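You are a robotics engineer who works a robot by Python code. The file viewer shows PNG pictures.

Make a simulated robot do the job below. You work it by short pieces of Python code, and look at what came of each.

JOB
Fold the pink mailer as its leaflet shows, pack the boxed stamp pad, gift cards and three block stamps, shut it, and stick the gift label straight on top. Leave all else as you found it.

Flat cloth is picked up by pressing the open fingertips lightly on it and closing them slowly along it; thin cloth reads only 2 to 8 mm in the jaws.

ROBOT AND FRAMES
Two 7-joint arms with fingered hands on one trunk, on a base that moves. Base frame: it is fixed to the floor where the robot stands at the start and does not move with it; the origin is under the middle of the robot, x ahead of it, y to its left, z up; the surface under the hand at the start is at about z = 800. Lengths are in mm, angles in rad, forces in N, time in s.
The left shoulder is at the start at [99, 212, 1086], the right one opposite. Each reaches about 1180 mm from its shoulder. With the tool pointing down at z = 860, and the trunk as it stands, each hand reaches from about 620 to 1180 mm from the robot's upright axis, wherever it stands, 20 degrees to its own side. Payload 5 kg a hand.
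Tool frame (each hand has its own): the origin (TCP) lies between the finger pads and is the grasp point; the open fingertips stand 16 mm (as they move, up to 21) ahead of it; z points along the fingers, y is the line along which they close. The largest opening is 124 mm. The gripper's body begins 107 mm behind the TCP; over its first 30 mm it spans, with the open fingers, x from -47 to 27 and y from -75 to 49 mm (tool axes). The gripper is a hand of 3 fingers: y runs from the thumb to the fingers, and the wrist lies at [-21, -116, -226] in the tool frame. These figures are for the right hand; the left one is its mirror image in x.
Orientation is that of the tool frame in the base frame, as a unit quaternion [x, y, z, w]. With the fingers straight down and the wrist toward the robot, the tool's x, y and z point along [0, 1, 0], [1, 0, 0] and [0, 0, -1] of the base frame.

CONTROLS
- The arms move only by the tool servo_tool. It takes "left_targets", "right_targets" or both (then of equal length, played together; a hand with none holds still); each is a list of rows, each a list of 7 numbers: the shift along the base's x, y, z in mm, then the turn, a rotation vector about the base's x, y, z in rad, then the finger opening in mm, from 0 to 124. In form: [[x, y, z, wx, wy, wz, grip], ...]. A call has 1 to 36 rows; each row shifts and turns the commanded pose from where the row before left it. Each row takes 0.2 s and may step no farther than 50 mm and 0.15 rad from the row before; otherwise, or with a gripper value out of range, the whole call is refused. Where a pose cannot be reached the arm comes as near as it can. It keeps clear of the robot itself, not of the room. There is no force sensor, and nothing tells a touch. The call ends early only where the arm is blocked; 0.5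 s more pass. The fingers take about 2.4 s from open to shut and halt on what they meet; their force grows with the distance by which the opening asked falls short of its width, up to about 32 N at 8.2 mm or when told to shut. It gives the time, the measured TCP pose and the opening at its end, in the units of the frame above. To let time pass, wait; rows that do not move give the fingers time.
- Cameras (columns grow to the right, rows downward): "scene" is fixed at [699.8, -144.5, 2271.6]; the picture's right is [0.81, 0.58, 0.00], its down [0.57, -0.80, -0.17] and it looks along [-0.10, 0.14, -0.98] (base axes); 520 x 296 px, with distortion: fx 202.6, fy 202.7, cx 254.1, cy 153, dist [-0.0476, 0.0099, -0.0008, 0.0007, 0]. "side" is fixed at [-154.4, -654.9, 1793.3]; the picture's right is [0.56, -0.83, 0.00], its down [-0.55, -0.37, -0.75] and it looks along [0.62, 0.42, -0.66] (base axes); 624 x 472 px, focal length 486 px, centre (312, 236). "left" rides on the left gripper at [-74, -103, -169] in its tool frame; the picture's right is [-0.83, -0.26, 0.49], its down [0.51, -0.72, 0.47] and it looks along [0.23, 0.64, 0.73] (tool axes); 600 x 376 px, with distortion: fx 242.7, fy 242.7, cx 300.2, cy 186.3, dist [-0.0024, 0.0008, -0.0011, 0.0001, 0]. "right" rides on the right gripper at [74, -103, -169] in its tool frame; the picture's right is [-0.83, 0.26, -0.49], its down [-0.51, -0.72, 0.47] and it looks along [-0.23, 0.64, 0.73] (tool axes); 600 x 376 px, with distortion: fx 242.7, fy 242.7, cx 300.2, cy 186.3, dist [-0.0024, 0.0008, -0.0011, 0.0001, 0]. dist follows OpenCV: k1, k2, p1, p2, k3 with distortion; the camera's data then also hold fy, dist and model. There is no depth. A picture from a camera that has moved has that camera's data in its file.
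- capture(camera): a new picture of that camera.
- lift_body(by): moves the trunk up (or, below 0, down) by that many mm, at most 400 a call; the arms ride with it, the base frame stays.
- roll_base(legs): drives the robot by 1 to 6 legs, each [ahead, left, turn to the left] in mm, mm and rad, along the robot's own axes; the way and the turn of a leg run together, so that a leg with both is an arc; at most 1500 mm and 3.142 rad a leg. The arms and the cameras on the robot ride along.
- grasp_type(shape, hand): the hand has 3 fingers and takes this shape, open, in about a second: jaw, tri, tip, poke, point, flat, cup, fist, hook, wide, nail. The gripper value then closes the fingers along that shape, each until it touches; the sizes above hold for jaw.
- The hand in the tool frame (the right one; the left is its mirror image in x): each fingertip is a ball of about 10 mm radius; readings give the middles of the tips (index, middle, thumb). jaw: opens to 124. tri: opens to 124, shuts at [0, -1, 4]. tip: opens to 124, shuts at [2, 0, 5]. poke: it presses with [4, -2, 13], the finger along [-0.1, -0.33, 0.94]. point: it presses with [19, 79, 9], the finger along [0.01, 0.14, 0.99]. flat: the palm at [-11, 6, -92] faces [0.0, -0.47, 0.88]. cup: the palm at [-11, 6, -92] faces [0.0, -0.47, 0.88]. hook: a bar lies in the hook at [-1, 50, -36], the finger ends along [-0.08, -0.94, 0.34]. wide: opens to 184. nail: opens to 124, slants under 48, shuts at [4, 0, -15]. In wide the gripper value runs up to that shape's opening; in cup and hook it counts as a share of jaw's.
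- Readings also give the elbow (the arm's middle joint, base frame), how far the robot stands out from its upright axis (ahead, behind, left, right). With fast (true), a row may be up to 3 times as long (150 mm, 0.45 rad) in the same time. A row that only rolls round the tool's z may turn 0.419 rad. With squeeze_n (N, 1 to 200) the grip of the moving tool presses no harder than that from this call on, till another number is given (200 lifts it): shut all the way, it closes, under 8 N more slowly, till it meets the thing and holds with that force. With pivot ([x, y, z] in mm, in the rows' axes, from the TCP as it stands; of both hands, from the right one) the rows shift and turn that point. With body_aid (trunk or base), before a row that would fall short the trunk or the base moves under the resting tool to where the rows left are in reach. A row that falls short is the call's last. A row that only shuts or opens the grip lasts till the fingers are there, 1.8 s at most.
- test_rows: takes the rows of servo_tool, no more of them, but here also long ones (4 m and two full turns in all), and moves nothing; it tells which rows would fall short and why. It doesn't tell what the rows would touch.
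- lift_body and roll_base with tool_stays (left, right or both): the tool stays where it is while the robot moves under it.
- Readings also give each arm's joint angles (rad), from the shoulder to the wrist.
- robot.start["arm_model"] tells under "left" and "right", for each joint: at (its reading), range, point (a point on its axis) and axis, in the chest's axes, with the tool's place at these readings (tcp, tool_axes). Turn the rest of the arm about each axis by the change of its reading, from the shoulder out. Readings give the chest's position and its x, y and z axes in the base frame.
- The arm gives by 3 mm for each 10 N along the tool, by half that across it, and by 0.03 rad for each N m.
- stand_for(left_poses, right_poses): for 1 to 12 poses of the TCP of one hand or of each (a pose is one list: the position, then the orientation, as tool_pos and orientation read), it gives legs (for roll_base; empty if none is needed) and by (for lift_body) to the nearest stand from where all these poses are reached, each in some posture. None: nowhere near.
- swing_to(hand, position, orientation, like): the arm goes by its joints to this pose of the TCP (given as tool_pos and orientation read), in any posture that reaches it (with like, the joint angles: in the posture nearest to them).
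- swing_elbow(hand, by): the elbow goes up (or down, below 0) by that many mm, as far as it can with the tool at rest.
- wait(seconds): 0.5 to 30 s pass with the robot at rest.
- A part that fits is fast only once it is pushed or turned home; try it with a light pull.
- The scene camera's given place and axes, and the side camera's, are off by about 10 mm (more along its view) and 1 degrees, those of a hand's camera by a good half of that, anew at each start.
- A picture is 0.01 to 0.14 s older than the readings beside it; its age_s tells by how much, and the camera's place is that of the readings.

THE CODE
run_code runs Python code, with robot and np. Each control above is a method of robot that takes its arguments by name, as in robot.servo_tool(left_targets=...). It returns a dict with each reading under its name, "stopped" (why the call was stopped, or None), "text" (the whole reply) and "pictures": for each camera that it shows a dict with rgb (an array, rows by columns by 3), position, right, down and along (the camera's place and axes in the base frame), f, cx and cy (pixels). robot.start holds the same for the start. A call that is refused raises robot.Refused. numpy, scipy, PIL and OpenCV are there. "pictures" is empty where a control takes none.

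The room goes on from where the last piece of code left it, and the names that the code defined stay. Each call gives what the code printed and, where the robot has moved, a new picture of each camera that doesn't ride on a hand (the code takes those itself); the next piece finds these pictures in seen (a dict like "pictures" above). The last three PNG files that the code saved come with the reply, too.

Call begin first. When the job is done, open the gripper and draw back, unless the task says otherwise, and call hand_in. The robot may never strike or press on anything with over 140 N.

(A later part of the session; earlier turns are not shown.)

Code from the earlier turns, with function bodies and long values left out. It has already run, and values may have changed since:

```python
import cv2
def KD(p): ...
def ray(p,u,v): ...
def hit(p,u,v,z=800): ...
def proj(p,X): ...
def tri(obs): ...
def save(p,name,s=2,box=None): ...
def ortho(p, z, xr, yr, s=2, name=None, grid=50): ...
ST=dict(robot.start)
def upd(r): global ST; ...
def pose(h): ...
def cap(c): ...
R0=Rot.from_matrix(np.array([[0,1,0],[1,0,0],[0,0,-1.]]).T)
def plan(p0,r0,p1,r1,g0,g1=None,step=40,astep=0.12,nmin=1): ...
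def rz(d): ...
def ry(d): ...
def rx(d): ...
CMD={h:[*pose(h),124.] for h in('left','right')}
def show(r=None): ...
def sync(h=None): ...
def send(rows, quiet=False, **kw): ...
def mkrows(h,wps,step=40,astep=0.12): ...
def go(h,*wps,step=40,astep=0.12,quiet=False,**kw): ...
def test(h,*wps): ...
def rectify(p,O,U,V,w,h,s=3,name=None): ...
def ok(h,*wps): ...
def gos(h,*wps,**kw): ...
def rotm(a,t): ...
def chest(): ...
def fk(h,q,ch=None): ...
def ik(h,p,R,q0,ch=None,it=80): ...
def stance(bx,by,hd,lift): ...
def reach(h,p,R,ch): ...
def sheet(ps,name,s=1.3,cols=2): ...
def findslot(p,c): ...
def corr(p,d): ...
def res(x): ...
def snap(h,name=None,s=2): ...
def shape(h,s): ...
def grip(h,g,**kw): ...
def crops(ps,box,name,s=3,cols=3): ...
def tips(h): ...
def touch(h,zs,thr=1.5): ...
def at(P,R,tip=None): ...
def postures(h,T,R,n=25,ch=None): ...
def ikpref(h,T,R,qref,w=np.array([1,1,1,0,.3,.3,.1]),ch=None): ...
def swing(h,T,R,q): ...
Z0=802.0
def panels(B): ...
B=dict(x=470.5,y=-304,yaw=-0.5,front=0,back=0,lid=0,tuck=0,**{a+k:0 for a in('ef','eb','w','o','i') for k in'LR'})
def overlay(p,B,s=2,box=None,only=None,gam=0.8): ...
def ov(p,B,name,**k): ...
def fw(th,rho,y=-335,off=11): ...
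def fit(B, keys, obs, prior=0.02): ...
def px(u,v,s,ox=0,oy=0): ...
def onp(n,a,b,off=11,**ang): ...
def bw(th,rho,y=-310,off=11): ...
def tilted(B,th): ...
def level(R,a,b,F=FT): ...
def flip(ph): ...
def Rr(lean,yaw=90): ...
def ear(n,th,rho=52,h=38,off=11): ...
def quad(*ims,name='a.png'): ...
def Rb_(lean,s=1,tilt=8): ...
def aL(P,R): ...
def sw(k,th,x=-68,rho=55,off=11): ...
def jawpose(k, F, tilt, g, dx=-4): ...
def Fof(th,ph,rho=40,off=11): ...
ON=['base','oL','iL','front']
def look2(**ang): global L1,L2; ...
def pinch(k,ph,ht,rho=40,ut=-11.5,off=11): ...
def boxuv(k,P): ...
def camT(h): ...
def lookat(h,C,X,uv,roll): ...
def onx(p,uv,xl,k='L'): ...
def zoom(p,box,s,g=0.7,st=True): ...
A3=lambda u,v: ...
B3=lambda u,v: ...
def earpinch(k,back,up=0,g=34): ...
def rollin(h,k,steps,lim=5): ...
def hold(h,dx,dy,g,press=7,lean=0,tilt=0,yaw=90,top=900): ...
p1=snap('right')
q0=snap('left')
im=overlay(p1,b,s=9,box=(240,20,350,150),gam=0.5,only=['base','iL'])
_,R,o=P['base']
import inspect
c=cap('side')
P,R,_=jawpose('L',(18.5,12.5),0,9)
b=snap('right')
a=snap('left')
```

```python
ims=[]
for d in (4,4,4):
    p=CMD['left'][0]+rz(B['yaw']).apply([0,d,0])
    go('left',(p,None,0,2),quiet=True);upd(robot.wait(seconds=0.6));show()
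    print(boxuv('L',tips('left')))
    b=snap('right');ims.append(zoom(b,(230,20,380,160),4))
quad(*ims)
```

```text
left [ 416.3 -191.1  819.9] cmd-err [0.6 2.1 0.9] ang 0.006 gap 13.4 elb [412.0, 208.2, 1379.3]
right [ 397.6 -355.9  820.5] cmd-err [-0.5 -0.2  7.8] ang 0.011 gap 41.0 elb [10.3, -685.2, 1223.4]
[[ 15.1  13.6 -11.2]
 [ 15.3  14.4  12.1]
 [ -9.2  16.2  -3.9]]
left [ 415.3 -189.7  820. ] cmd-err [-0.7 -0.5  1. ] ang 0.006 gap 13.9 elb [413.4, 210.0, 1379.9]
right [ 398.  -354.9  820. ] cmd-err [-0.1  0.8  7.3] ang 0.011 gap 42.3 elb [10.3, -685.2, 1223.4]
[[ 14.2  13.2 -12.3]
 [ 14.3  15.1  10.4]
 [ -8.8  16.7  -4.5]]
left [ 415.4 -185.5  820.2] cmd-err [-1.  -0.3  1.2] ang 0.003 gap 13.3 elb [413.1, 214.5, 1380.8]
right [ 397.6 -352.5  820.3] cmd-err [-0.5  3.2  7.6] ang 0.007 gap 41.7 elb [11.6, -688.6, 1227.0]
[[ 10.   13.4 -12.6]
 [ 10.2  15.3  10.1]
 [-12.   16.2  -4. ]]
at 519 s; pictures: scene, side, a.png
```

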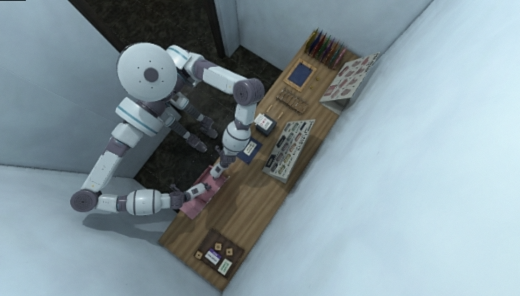

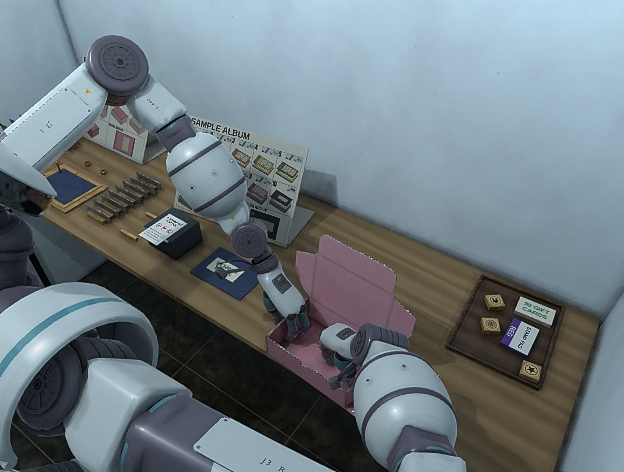

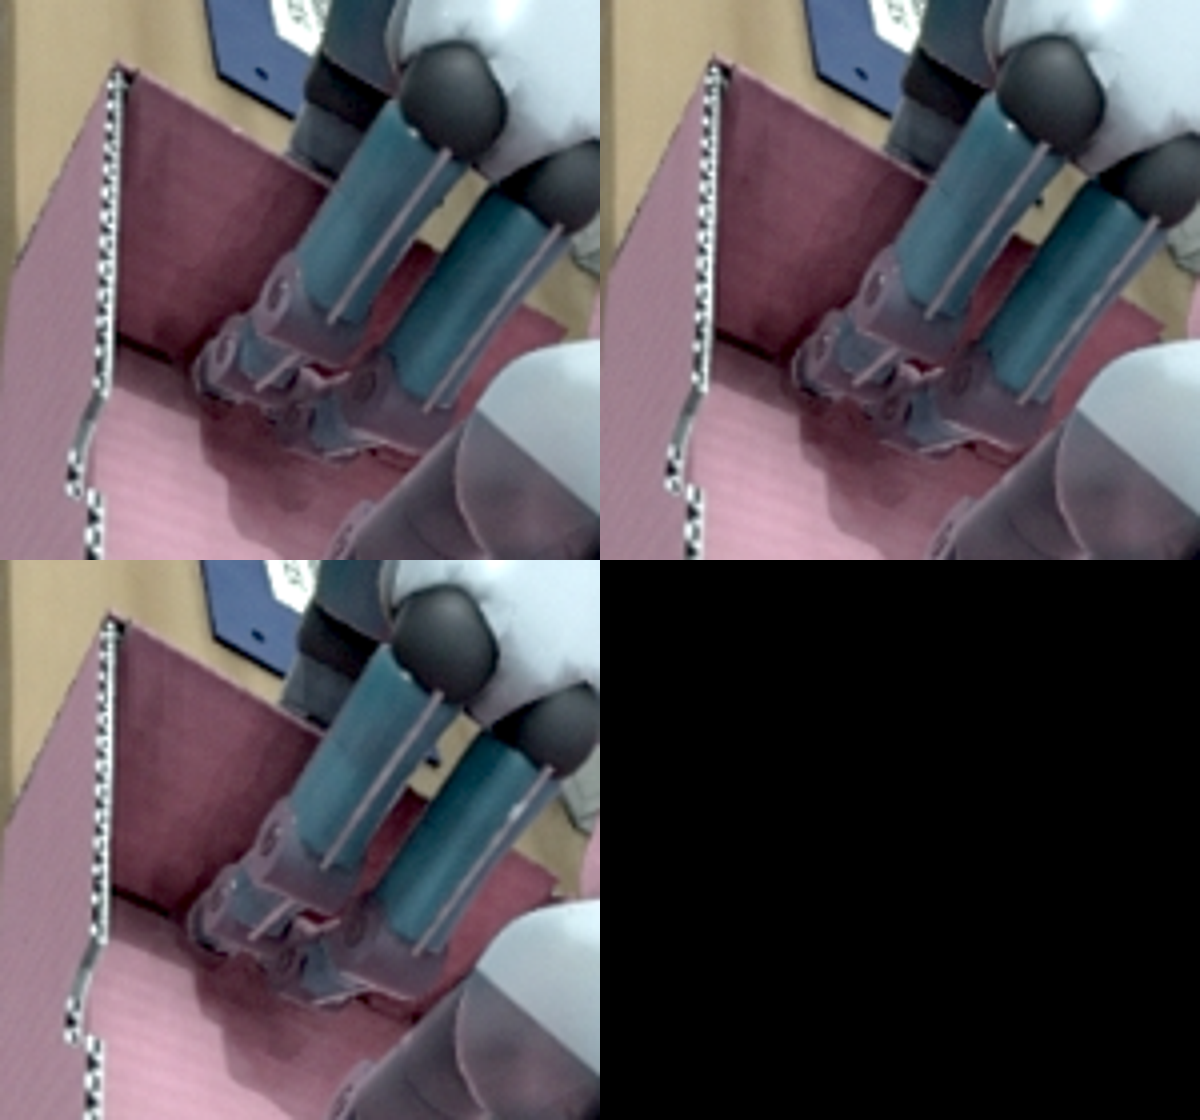

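```python
p=CMD['left'][0]+rz(B['yaw']).apply([0,-2,-4])
go('left',(p,None,0,2),quiet=True);upd(robot.wait(seconds=0.6));show();print(boxuv('L',tips('left')))
ims=[];b=snap('right');ims.append(zoom(b,(230,20,380,160),4))
go('left',(p+[0,0,4],None,0,2),quiet=True)
for gg in (22,34,50):
    grip('left',gg);upd(robot.wait(seconds=0.6));print(boxuv('L',tips('left')))
    b=snap('right');ims.append(zoom(b,(230,20,380,160),4))
quad(*ims)
```

```text
left [ 415.4 -185.1  818. ] cmd-err [-0.8  2.1  3. ] ang 0.003 gap 13.3 elb [411.0, 213.3, 1379.6]
right [ 398.  -353.9  820.1] cmd-err [-0.1  1.8  7.4] ang 0.009 gap 44.2 elb [14.5, -687.8, 1225.4]
[[  9.6  11.2 -12.7]
 [ 10.1  14.3  10. ]
 [-12.4  14.   -4. ]]
gap 21.3 [[-7.6, 22.3, 3.9], [16.0, 21.4, 2.2], [-0.3, -9.4, 3.0]]
[[ 13.7  15.9 -11.2]
 [ 12.8  17.6  12.4]
 [-18.   16.8  -3.9]]
gap 40.7 [[-7.6, 32.0, 6.3], [15.2, 32.9, 5.4], [-0.4, -28.0, 2.3]]
[[ 20.9  13.2 -13.1]
 [ 21.5  13.1  10.7]
 [-35.7  16.1  -5. ]]
gap 52.1 [[-7.9, 35.9, 5.1], [14.6, 35.8, 5.1], [0.8, -35.6, 3.4]]
[[ 27.6  12.9 -11.9]
 [ 26.9  13.8  10.8]
 [-43.5  15.   -3.8]]
at 529 s; pictures: scene, side, a.png
```

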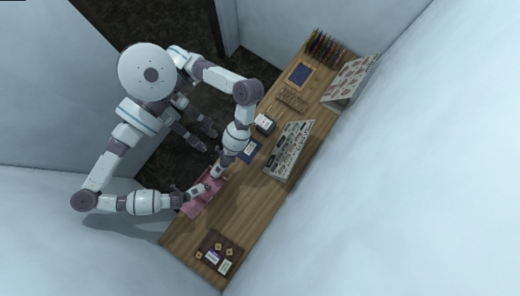

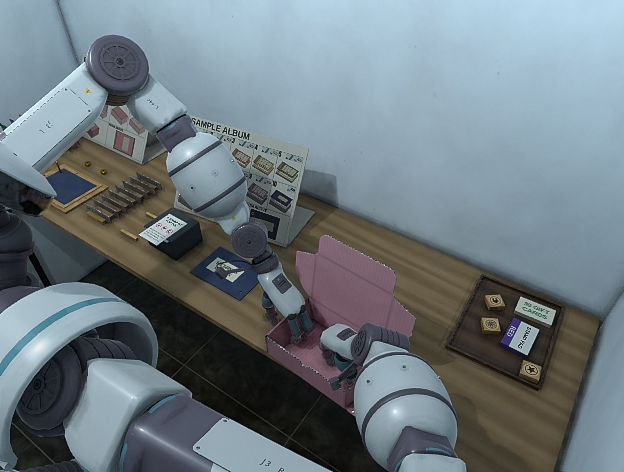

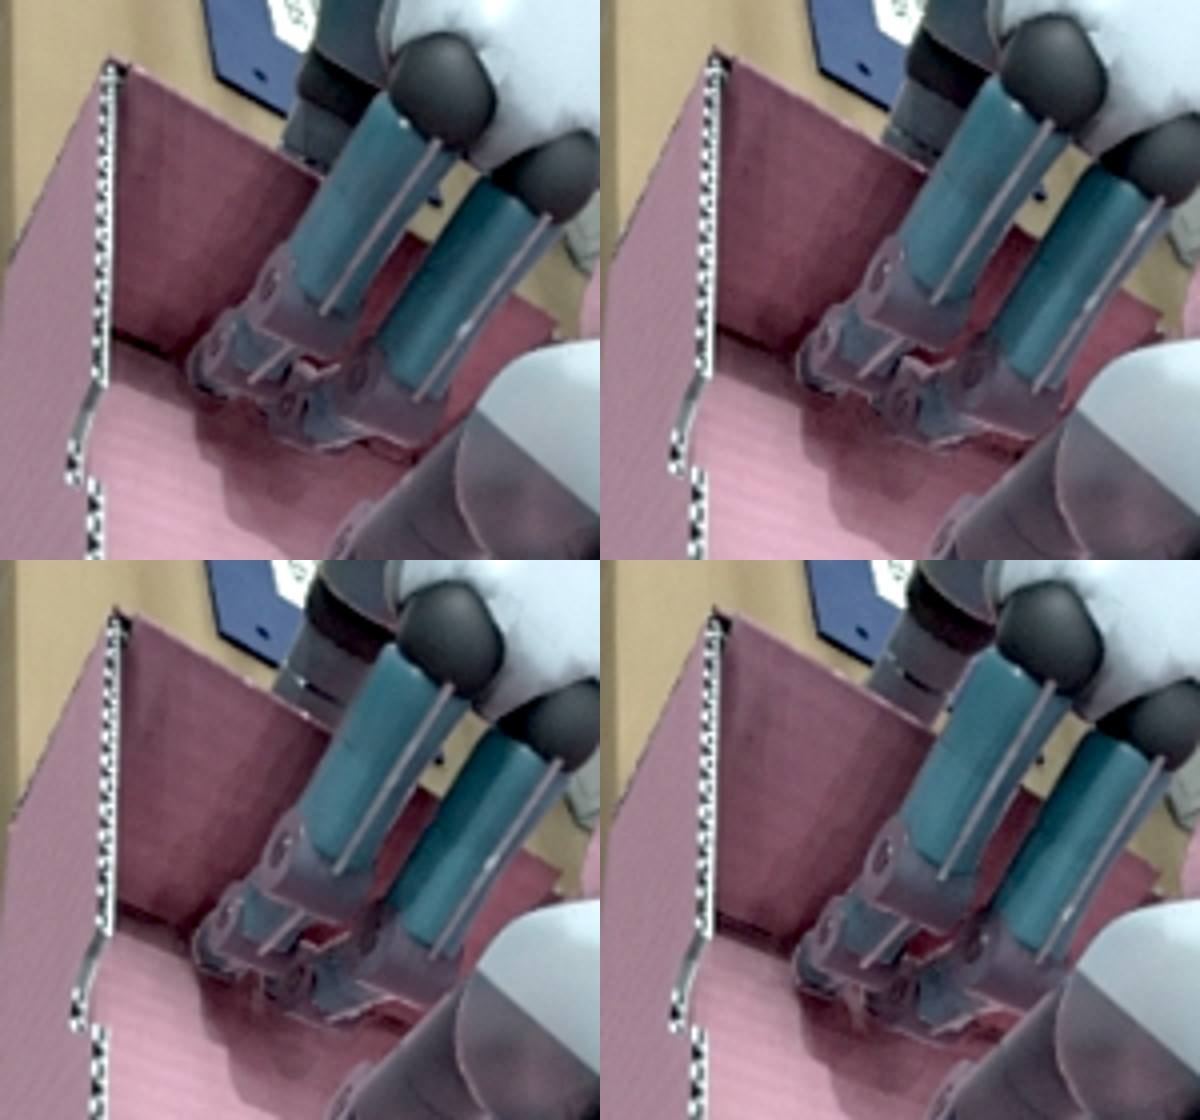

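```python
B['y']+=3
P,R,_=jawpose('L',(18.5,17),0,9,dx=22)
gos('left',(P,R,50,6),quiet=True)
grip('left',0);upd(robot.wait(seconds=0.5))
p=CMD['right'][0]
go('right',(p+[0,0,15],None,None,5),(p+[0,-15,140],None,None,25),quiet=True)
upd(robot.wait(seconds=0.5));show();print(boxuv('L',tips('left')))
shape('right','point')
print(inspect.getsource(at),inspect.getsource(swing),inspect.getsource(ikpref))
def bp(k,u,w,x):
    s=1 if k=='L' else -1
    return np.array([B['x'],B['y'],Z0])+rz(B['yaw']).apply([x,s*(115.5-u),w])
for yaw in (30,45,60):
    R=rz(yaw)*ry(-3)*R0
    print(yaw,at(bp('L',6,80,-42),R),ok('right',(at(bp('L',6,110,-42),R),R),(at(bp('L',6,70,-42),R),R)))
a=snap('left');b=snap('right')
quad(overlay(a,B,s=1.5,only=ON),overlay(b,B,s=1.5,only=ON))
```

```text
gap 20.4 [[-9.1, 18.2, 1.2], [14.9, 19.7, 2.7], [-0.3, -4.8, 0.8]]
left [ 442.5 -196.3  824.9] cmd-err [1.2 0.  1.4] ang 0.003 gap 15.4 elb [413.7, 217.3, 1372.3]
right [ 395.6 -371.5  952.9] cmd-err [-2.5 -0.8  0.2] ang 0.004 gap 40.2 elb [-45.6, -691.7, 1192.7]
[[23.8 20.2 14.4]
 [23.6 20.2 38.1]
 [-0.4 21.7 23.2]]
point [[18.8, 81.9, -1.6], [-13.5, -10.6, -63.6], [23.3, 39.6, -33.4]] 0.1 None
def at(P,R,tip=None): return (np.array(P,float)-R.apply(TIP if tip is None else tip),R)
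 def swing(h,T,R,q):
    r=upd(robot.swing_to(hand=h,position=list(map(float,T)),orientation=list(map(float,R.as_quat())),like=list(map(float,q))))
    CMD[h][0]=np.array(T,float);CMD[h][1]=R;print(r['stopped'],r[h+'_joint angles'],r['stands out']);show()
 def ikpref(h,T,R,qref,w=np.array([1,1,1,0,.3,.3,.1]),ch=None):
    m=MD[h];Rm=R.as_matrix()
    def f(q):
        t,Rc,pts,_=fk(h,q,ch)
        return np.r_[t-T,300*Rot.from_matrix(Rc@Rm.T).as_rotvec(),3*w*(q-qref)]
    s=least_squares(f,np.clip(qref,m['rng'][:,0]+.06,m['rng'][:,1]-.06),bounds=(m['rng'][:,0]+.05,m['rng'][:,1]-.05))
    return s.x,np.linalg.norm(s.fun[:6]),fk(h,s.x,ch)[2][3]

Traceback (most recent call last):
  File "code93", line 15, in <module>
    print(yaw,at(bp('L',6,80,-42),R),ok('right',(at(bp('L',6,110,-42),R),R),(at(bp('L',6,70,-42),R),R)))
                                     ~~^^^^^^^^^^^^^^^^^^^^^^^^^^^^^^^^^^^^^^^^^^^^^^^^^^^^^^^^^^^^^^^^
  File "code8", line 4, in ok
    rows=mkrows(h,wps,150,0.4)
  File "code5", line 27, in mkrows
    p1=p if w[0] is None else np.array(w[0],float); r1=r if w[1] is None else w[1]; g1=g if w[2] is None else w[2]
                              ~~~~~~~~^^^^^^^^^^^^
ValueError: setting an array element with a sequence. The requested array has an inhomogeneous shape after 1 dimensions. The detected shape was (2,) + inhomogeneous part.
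at 538 s; pictures: scene, side
```

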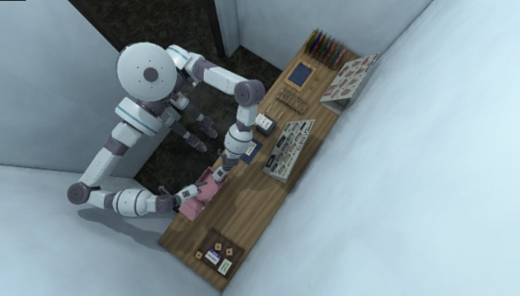

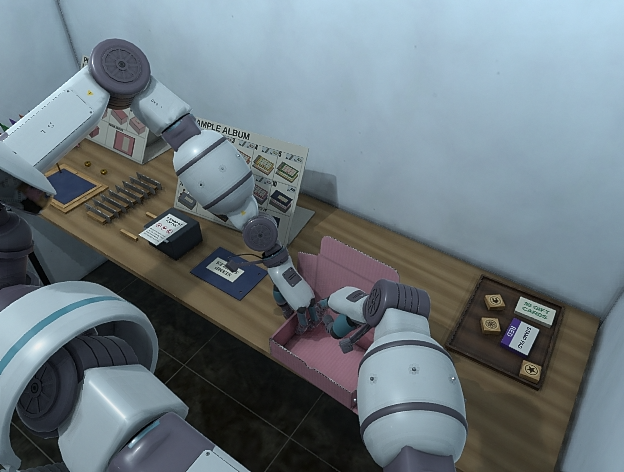

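```python
for yaw in (30,45,60):
    R=rz(yaw)*ry(-3)*R0
    print(yaw,at(bp('L',6,80,-42),R)[0],ok('right',at(bp('L',6,110,-42),R),at(bp('L',6,70,-42),R)))
a=snap('left');b=snap('right')
quad(overlay(a,B,s=1.5,only=ON),overlay(b,B,s=1.5,only=ON))
save(b,'b.png',2)
```

```text
right hand would fall short: row 2, 3 (row 2: joint 4 at its end (1 is at the shoulder); short by 47.0 mm and 0.175 rad; the last pose is in reach with the trunk moved by 50.0 mm; with body_aid the robot looks for a place from which the rows are in reach)
right fingertips at the last pose, as now bent (base frame): [[380.0, -191.0, 875.0], [314.0, -267.0, 931.0], [341.0, -210.0, 903.0]]
30 [ 320.  -248.3  877.9] False
45 [ 336.3 -261.3  877.9] True
60 [ 355.4 -269.5  877.9] True
at 538 s; pictures: scene, side, a.png, b.png
```

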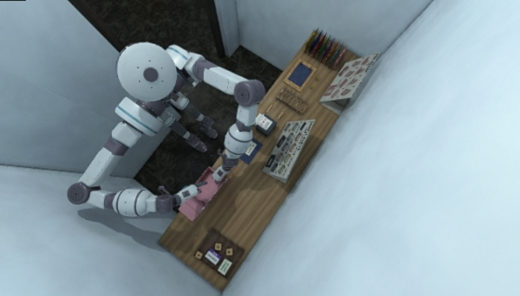

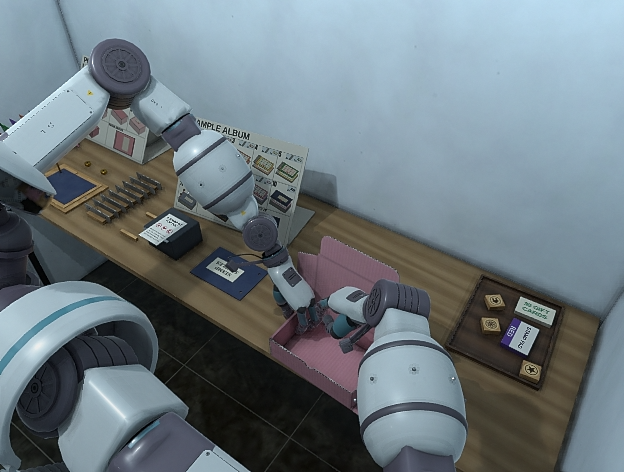

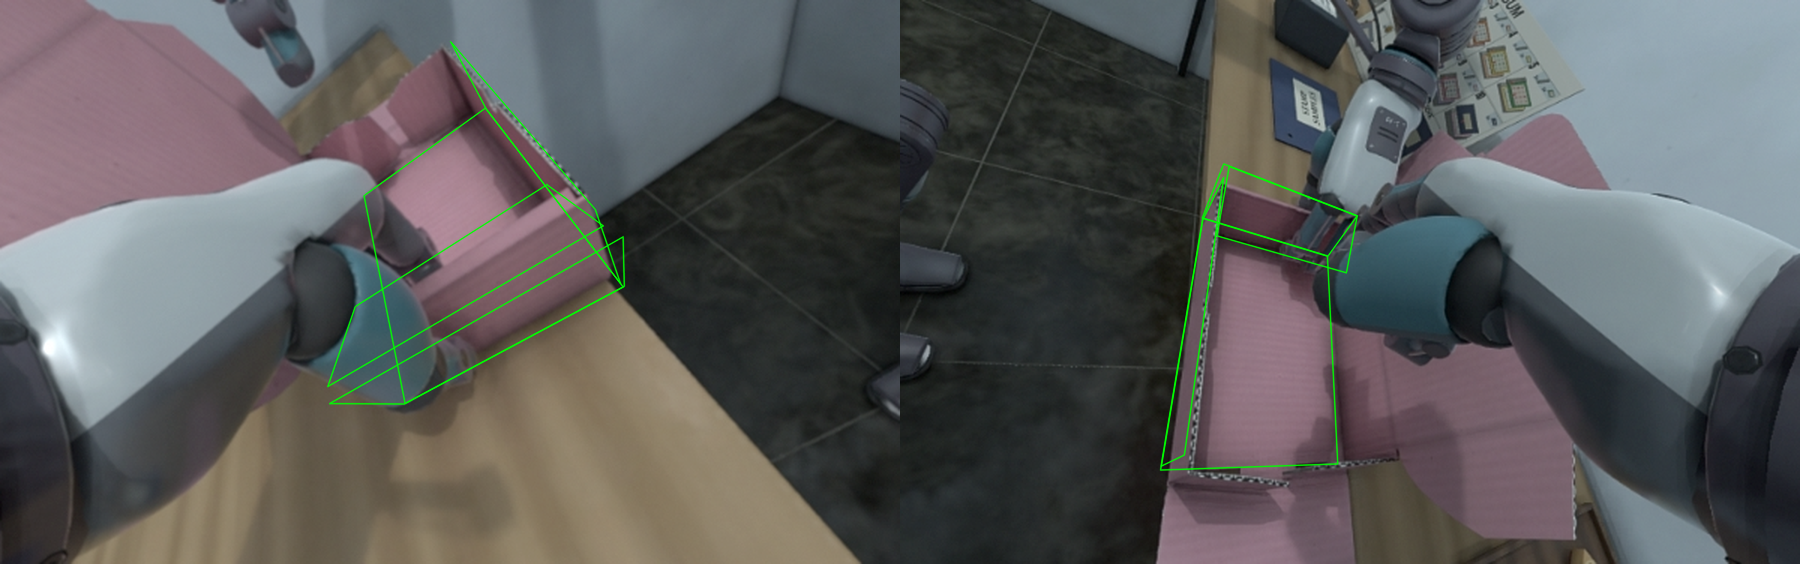

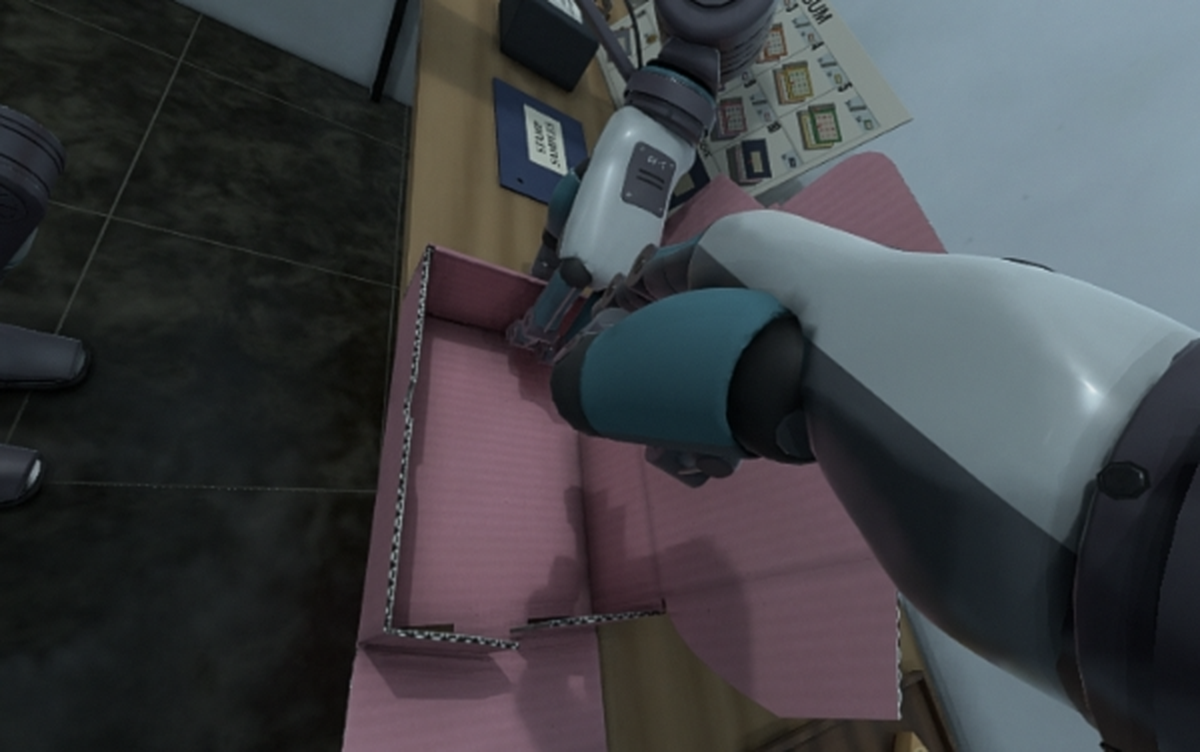

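```python
B.update(oL=90,iL=180)
obs=[(b,'base',(-74.3,-115.5),px(358,645,2,0,0)),(b,'front',(-67.5,-113),px(386,630,2,0,0)),(b,'front',(-67.5,113),px(430,249,2,0,0)),
     (a,'oL',(-75,0),px(618,283,1.5,0,0)),(a,'oL',(-75,68),px(586,196,1.5,0,0)),(a,'front',(-67.5,-113),px(447,48,1.5,0,0))]
fit(B,['x','y','yaw','front','oL'],obs)
quad(overlay(a,B,s=5,box=(260,90,430,260),only=ON),overlay(b,B,s=5,box=(180,80,350,250),only=ON),
     overlay(a,None,s=5,box=(260,90,430,260)),overlay(b,None,s=5,box=(180,80,350,250)))
print(boxuv('L',tips('left')))
```

```text
{'x': 413.0, 'y': -311.8, 'yaw': -3.6, 'front': 89.6, 'oL': 92.6} res [-0.8 -1.7  0.7 -2.6 -0.1 -2.4 -2.3 -4.1 -0.3  0.3 -2.5 -3.8]
[[18.4 18.4 13.9]
 [18.5 20.  36.8]
 [-5.5 21.6 20.9]]
at 538 s; pictures: a.png
```

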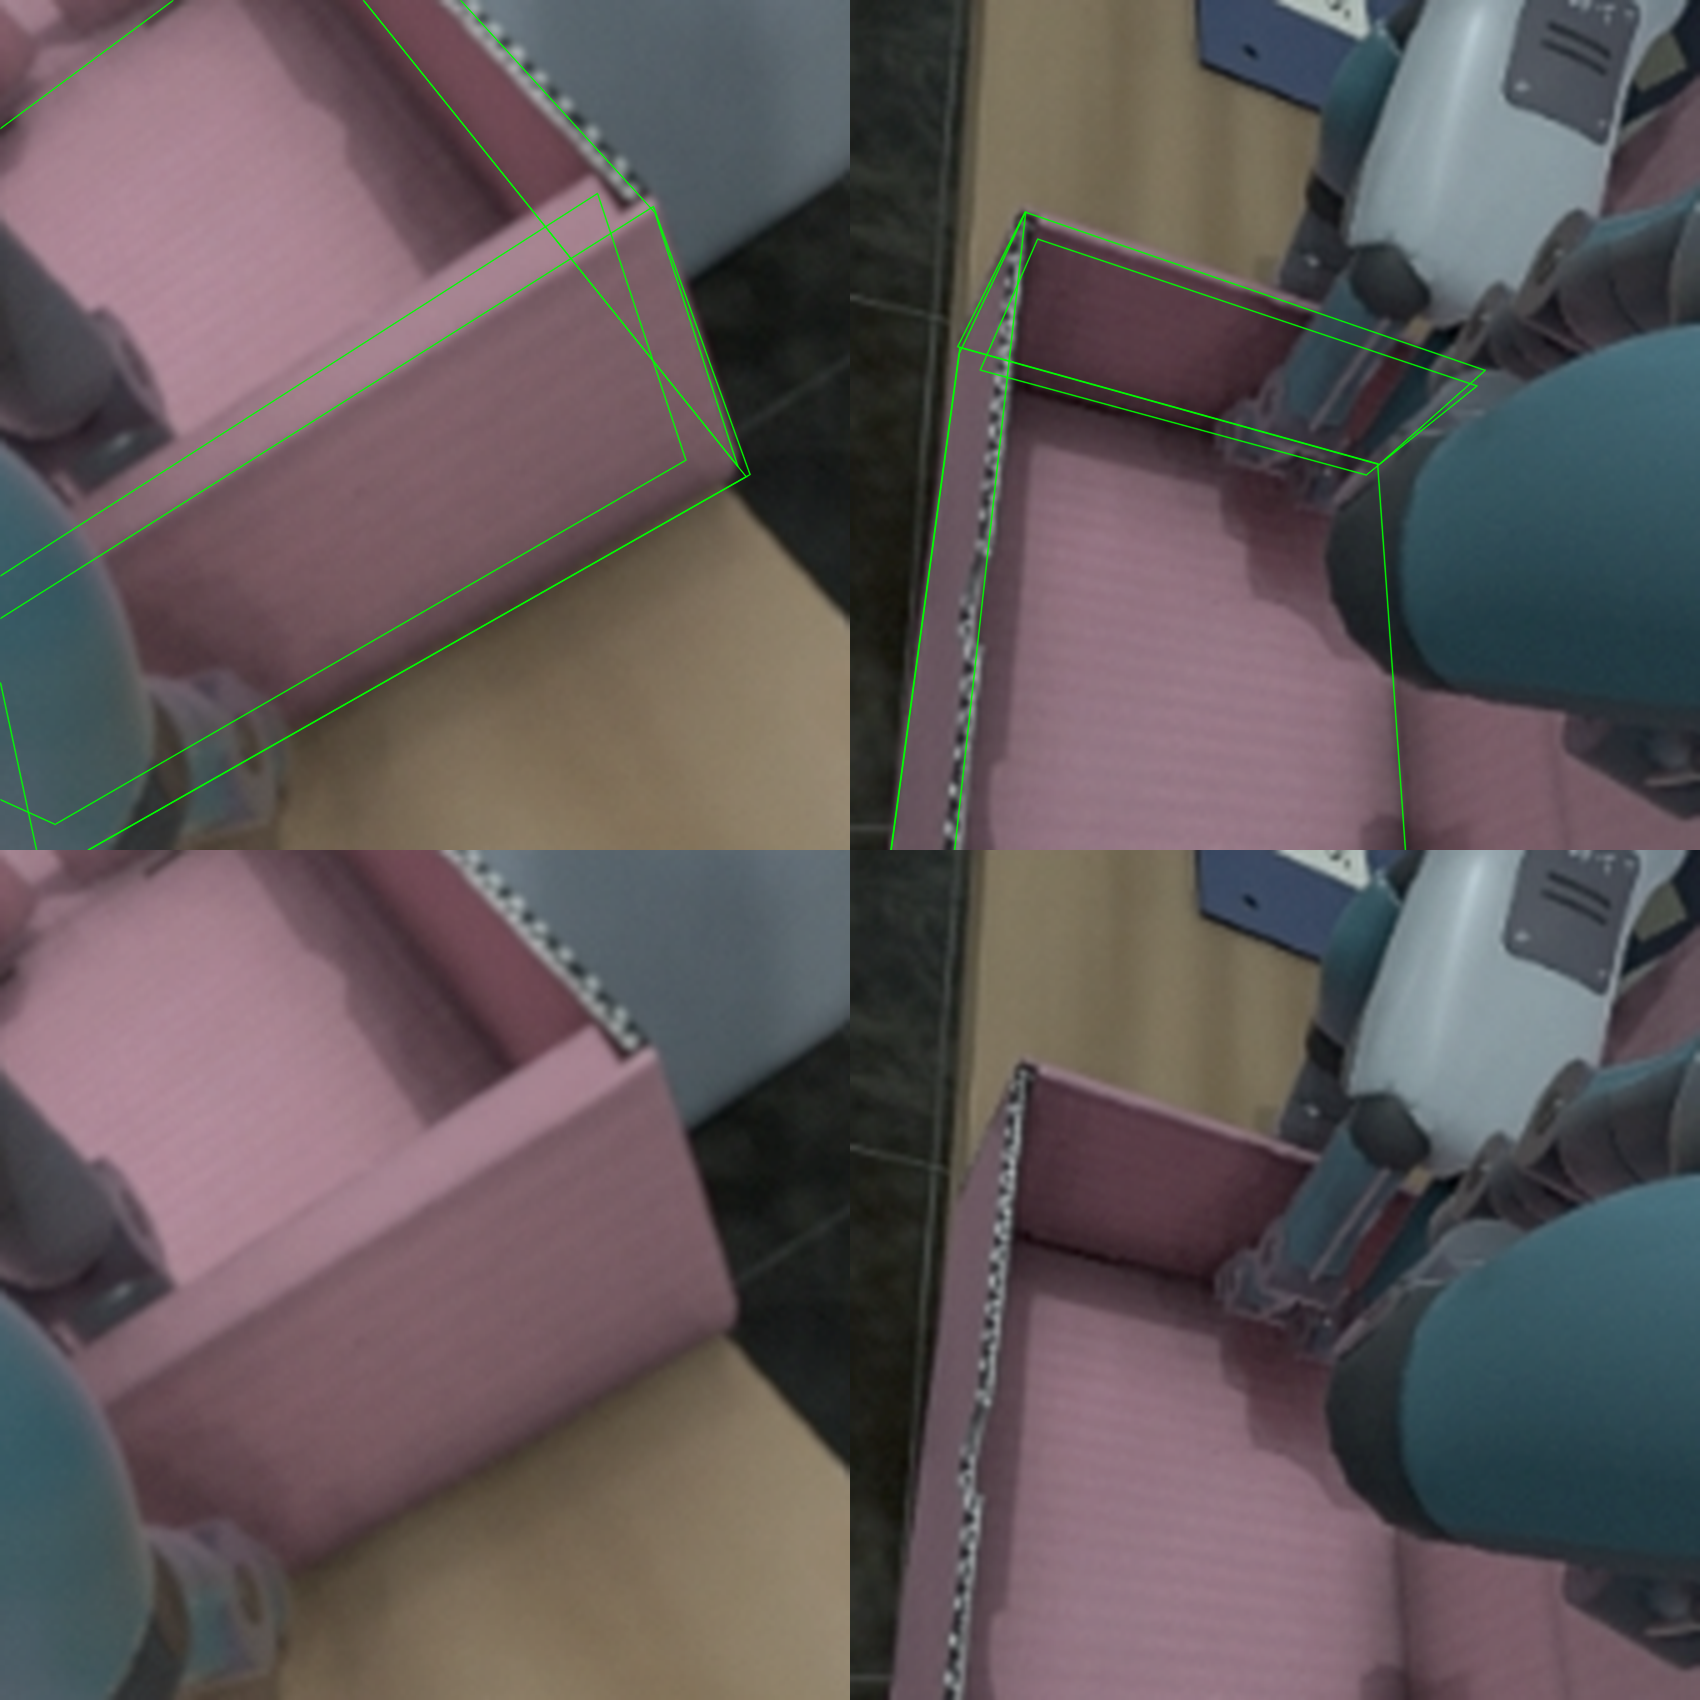

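```python
c2=tri([(a,*px(590,178,5,260,90)),(b,*px(188,221,5,180,80))]) if 'obs' in inspect.getsource(tri)[:20] else None
print(c2)
```

```text
(array([ 348.3, -201.1,  874.1]), [0.9294865769530951, 0.9294865769531162])
at 538 s; pictures: none, as the robot has not moved
```

```python
R=rz(50)*ry(-3)*R0
print(tips('right'), ST['right_fingertips'])
tp=np.array(ST['right_fingertips'][0])
Pp=np.array([377.,-201.5,884])
gos('right',at(Pp+[-10,-40,60],R,tp),at(Pp+[0,0,14],R,tp)+(None,15))
upd(robot.wait(seconds=0.5));print(tips('right'))
a=snap('left');b=snap('right')
quad(overlay(a,None,s=1.5),overlay(b,None,s=1.5))
```

```text
[[ 416.6 -290.1  955.4]
 [ 399.1 -386.8 1017. ]
 [ 391.2 -325.6  985.7]] [[18.8, 81.9, -1.6], [-13.5, -10.6, -63.6], [23.3, 39.6, -33.4]]
left [ 442.8 -194.5  823.2] cmd-err [ 1.5  1.8 -0.3] ang 0.004 gap 14.7 elb [415.8, 218.9, 1368.8]
right [ 338.5 -276.1  891.6] cmd-err [-0.4  0.1 -0.5] ang 0.006 gap 118.9 elb [-42.3, -688.7, 1187.4]
[[ 371.5 -204.   895.2]
 [ 338.9 -294.1  960.4]
 [ 341.3 -234.3  926.1]]
at 541 s; pictures: scene, side, a.png
```

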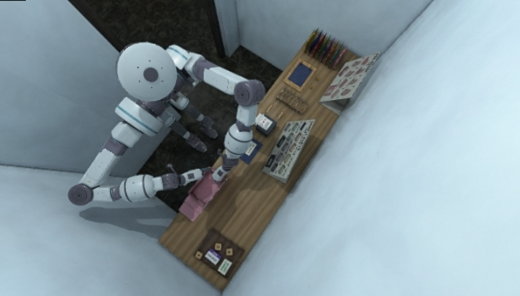

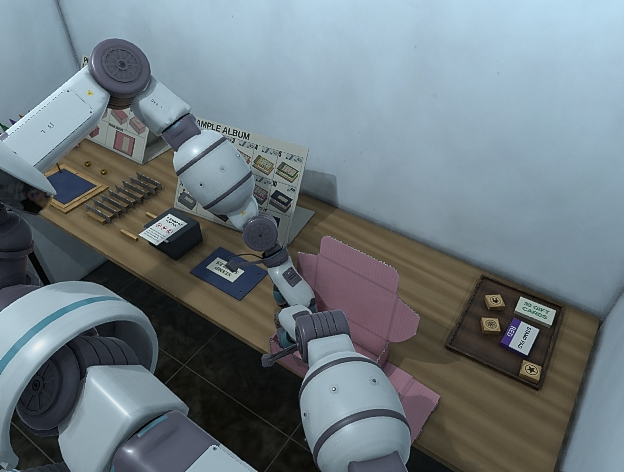

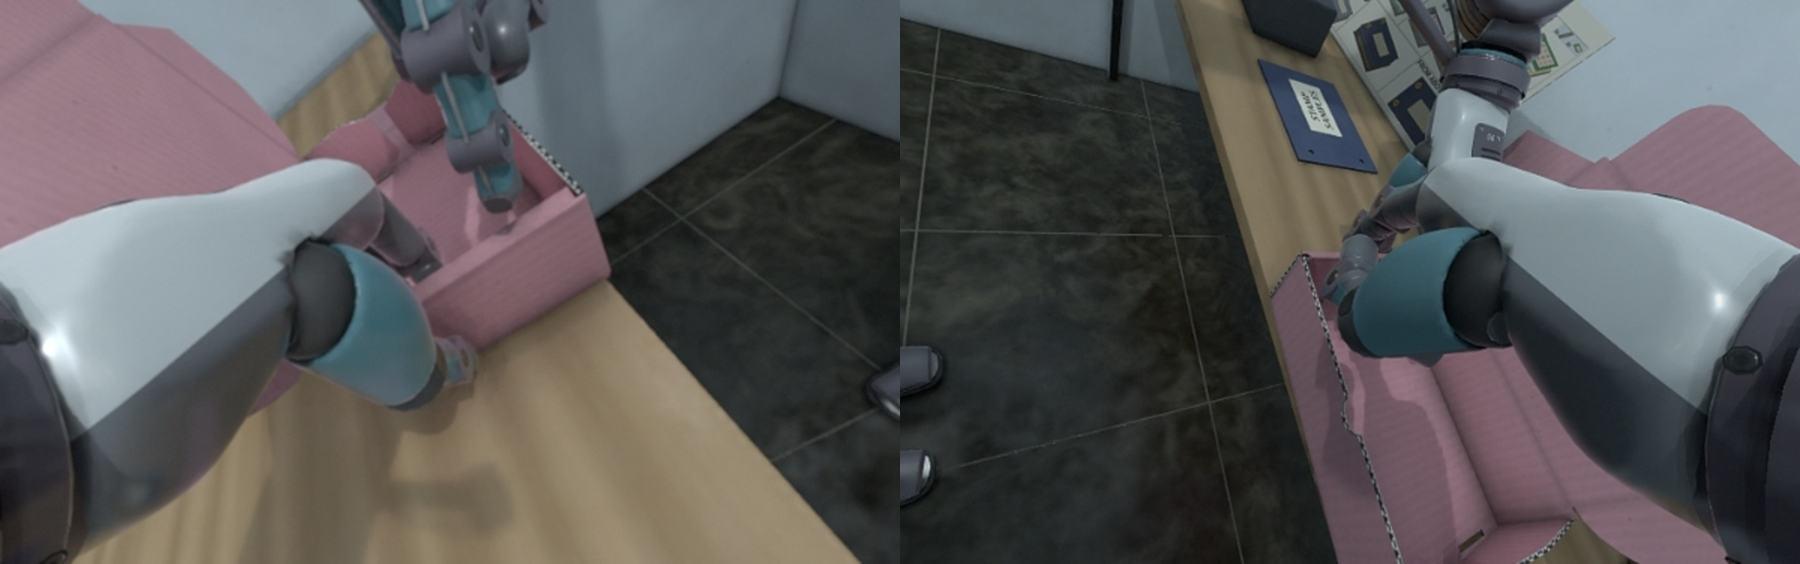

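```python
d=np.array([378,-199.5,890])-tips('right')[0]
p=CMD['right'][0]+d
go('right',(p,None,None,5),quiet=True);upd(robot.wait(seconds=0.5));print(tips('right')[0])
ims=[zoom(snap('left'),(280,90,420,220),5)]
for dz in (8,12,16,20,24):
    go('right',(p-[0,0,dz],None,None,2),quiet=True);upd(robot.wait(seconds=0.5))
    e=pose('right')[0]-CMD['right'][0]
    print(dz,e,tips('right')[0],ST['right_fingertips'][0],pose('left')[0])
    ims.append(zoom(snap('left'),(280,90,420,220),5))
    if e[2]>11 or tips('right')[0][2]<874:break
quad(*ims)
```

```text
[ 378.1 -199.5  890.7]
8 [-0.8 -0.5  0.2] [ 379.6 -200.4  883.3] [19.2, 77.6, -0.1] [ 442.6 -194.6  823.4]
12 [-0.6 -0.4  0.2] [ 379.8 -199.8  880.3] [19.6, 78.1, -0.3] [ 442.6 -194.6  823. ]
16 [-1.1  2.3  2.2] [ 380.3 -198.1  878.5] [18.3, 77.9, 0.2] [ 442.6 -194.5  822.8]
20 [-1.5  1.9  5.7] [ 379.8 -197.1  879.6] [19.0, 79.1, -0.2] [ 442.8 -193.8  822.7]
24 [0.8 3.1 7.5] [ 381.6 -196.3  879. ] [19.1, 78.6, -1.0] [ 442.7 -193.7  822.7]
at 549 s; pictures: scene, side, a.png
```

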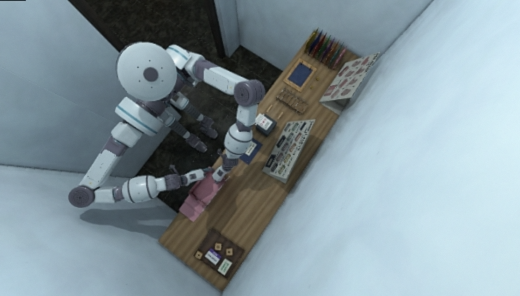

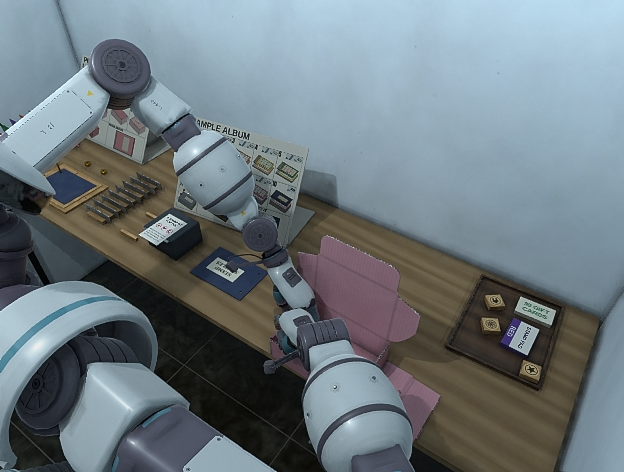

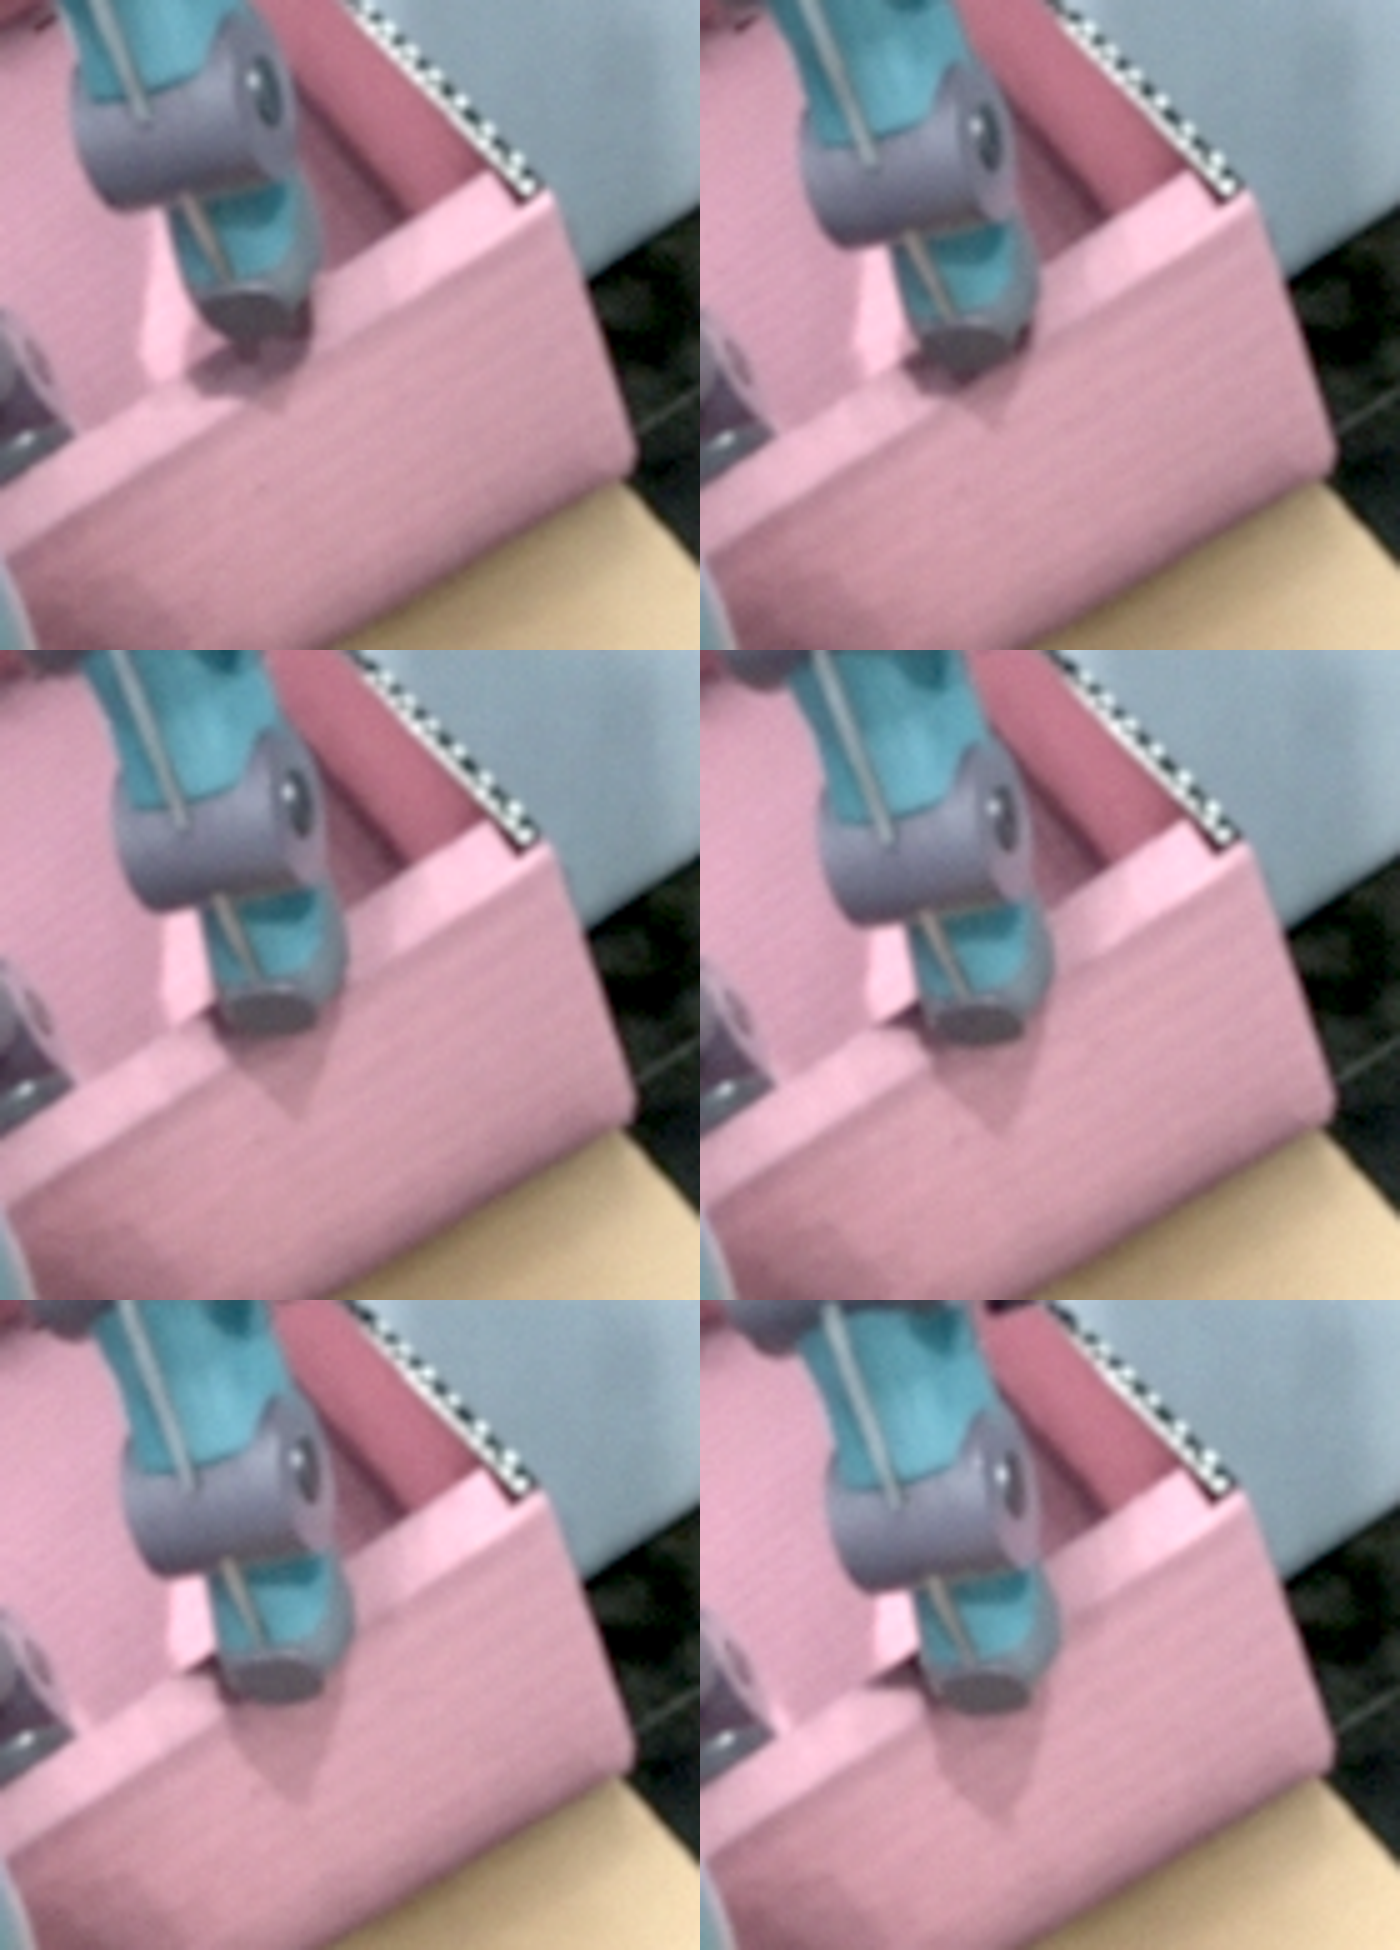

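```python
go('right',(p-[0,0,6],None,None,4),quiet=True)
p=p+[-3,-6,0]
go('right',(p-[0,0,6],None,None,4),quiet=True);upd(robot.wait(seconds=0.5));print(tips('right')[0])
ims=[zoom(snap('left'),(280,90,420,220),5)]
for dz in (16,22,27,31):
    go('right',(p-[0,0,dz],None,None,2),quiet=True);upd(robot.wait(seconds=0.5))
    e=pose('right')[0]-CMD['right'][0]
    print(dz,e,tips('right')[0],ST['right_fingertips'][0],pose('left')[0])
    if dz>20:ims.append(zoom(snap('left'),(280,90,420,220),5))
    if e[2]>13 or tips('right')[0][2]<874:break
quad(*ims)
```

```text
[ 374.9 -205.8  884.3]
16 [-1.2  1.1  1.2] [ 377.  -204.1  879. ] [18.9, 78.9, -0.8] [ 441.8 -194.2  823.6]
22 [0.8 3.8 4.9] [ 379.  -201.5  877.9] [18.9, 78.9, -0.8] [ 441.7 -194.2  823.6]
27 [0.7 3.4 8.8] [ 378.3 -201.8  878.1] [18.9, 78.9, -0.8] [ 441.6 -194.1  823.6]
31 [-1.5  0.3  0.7] [ 371.4 -212.9  858.2] [17.5, 69.1, 2.6] [ 442.6 -197.4  824.6]
at 559 s; pictures: scene, side, a.png
```

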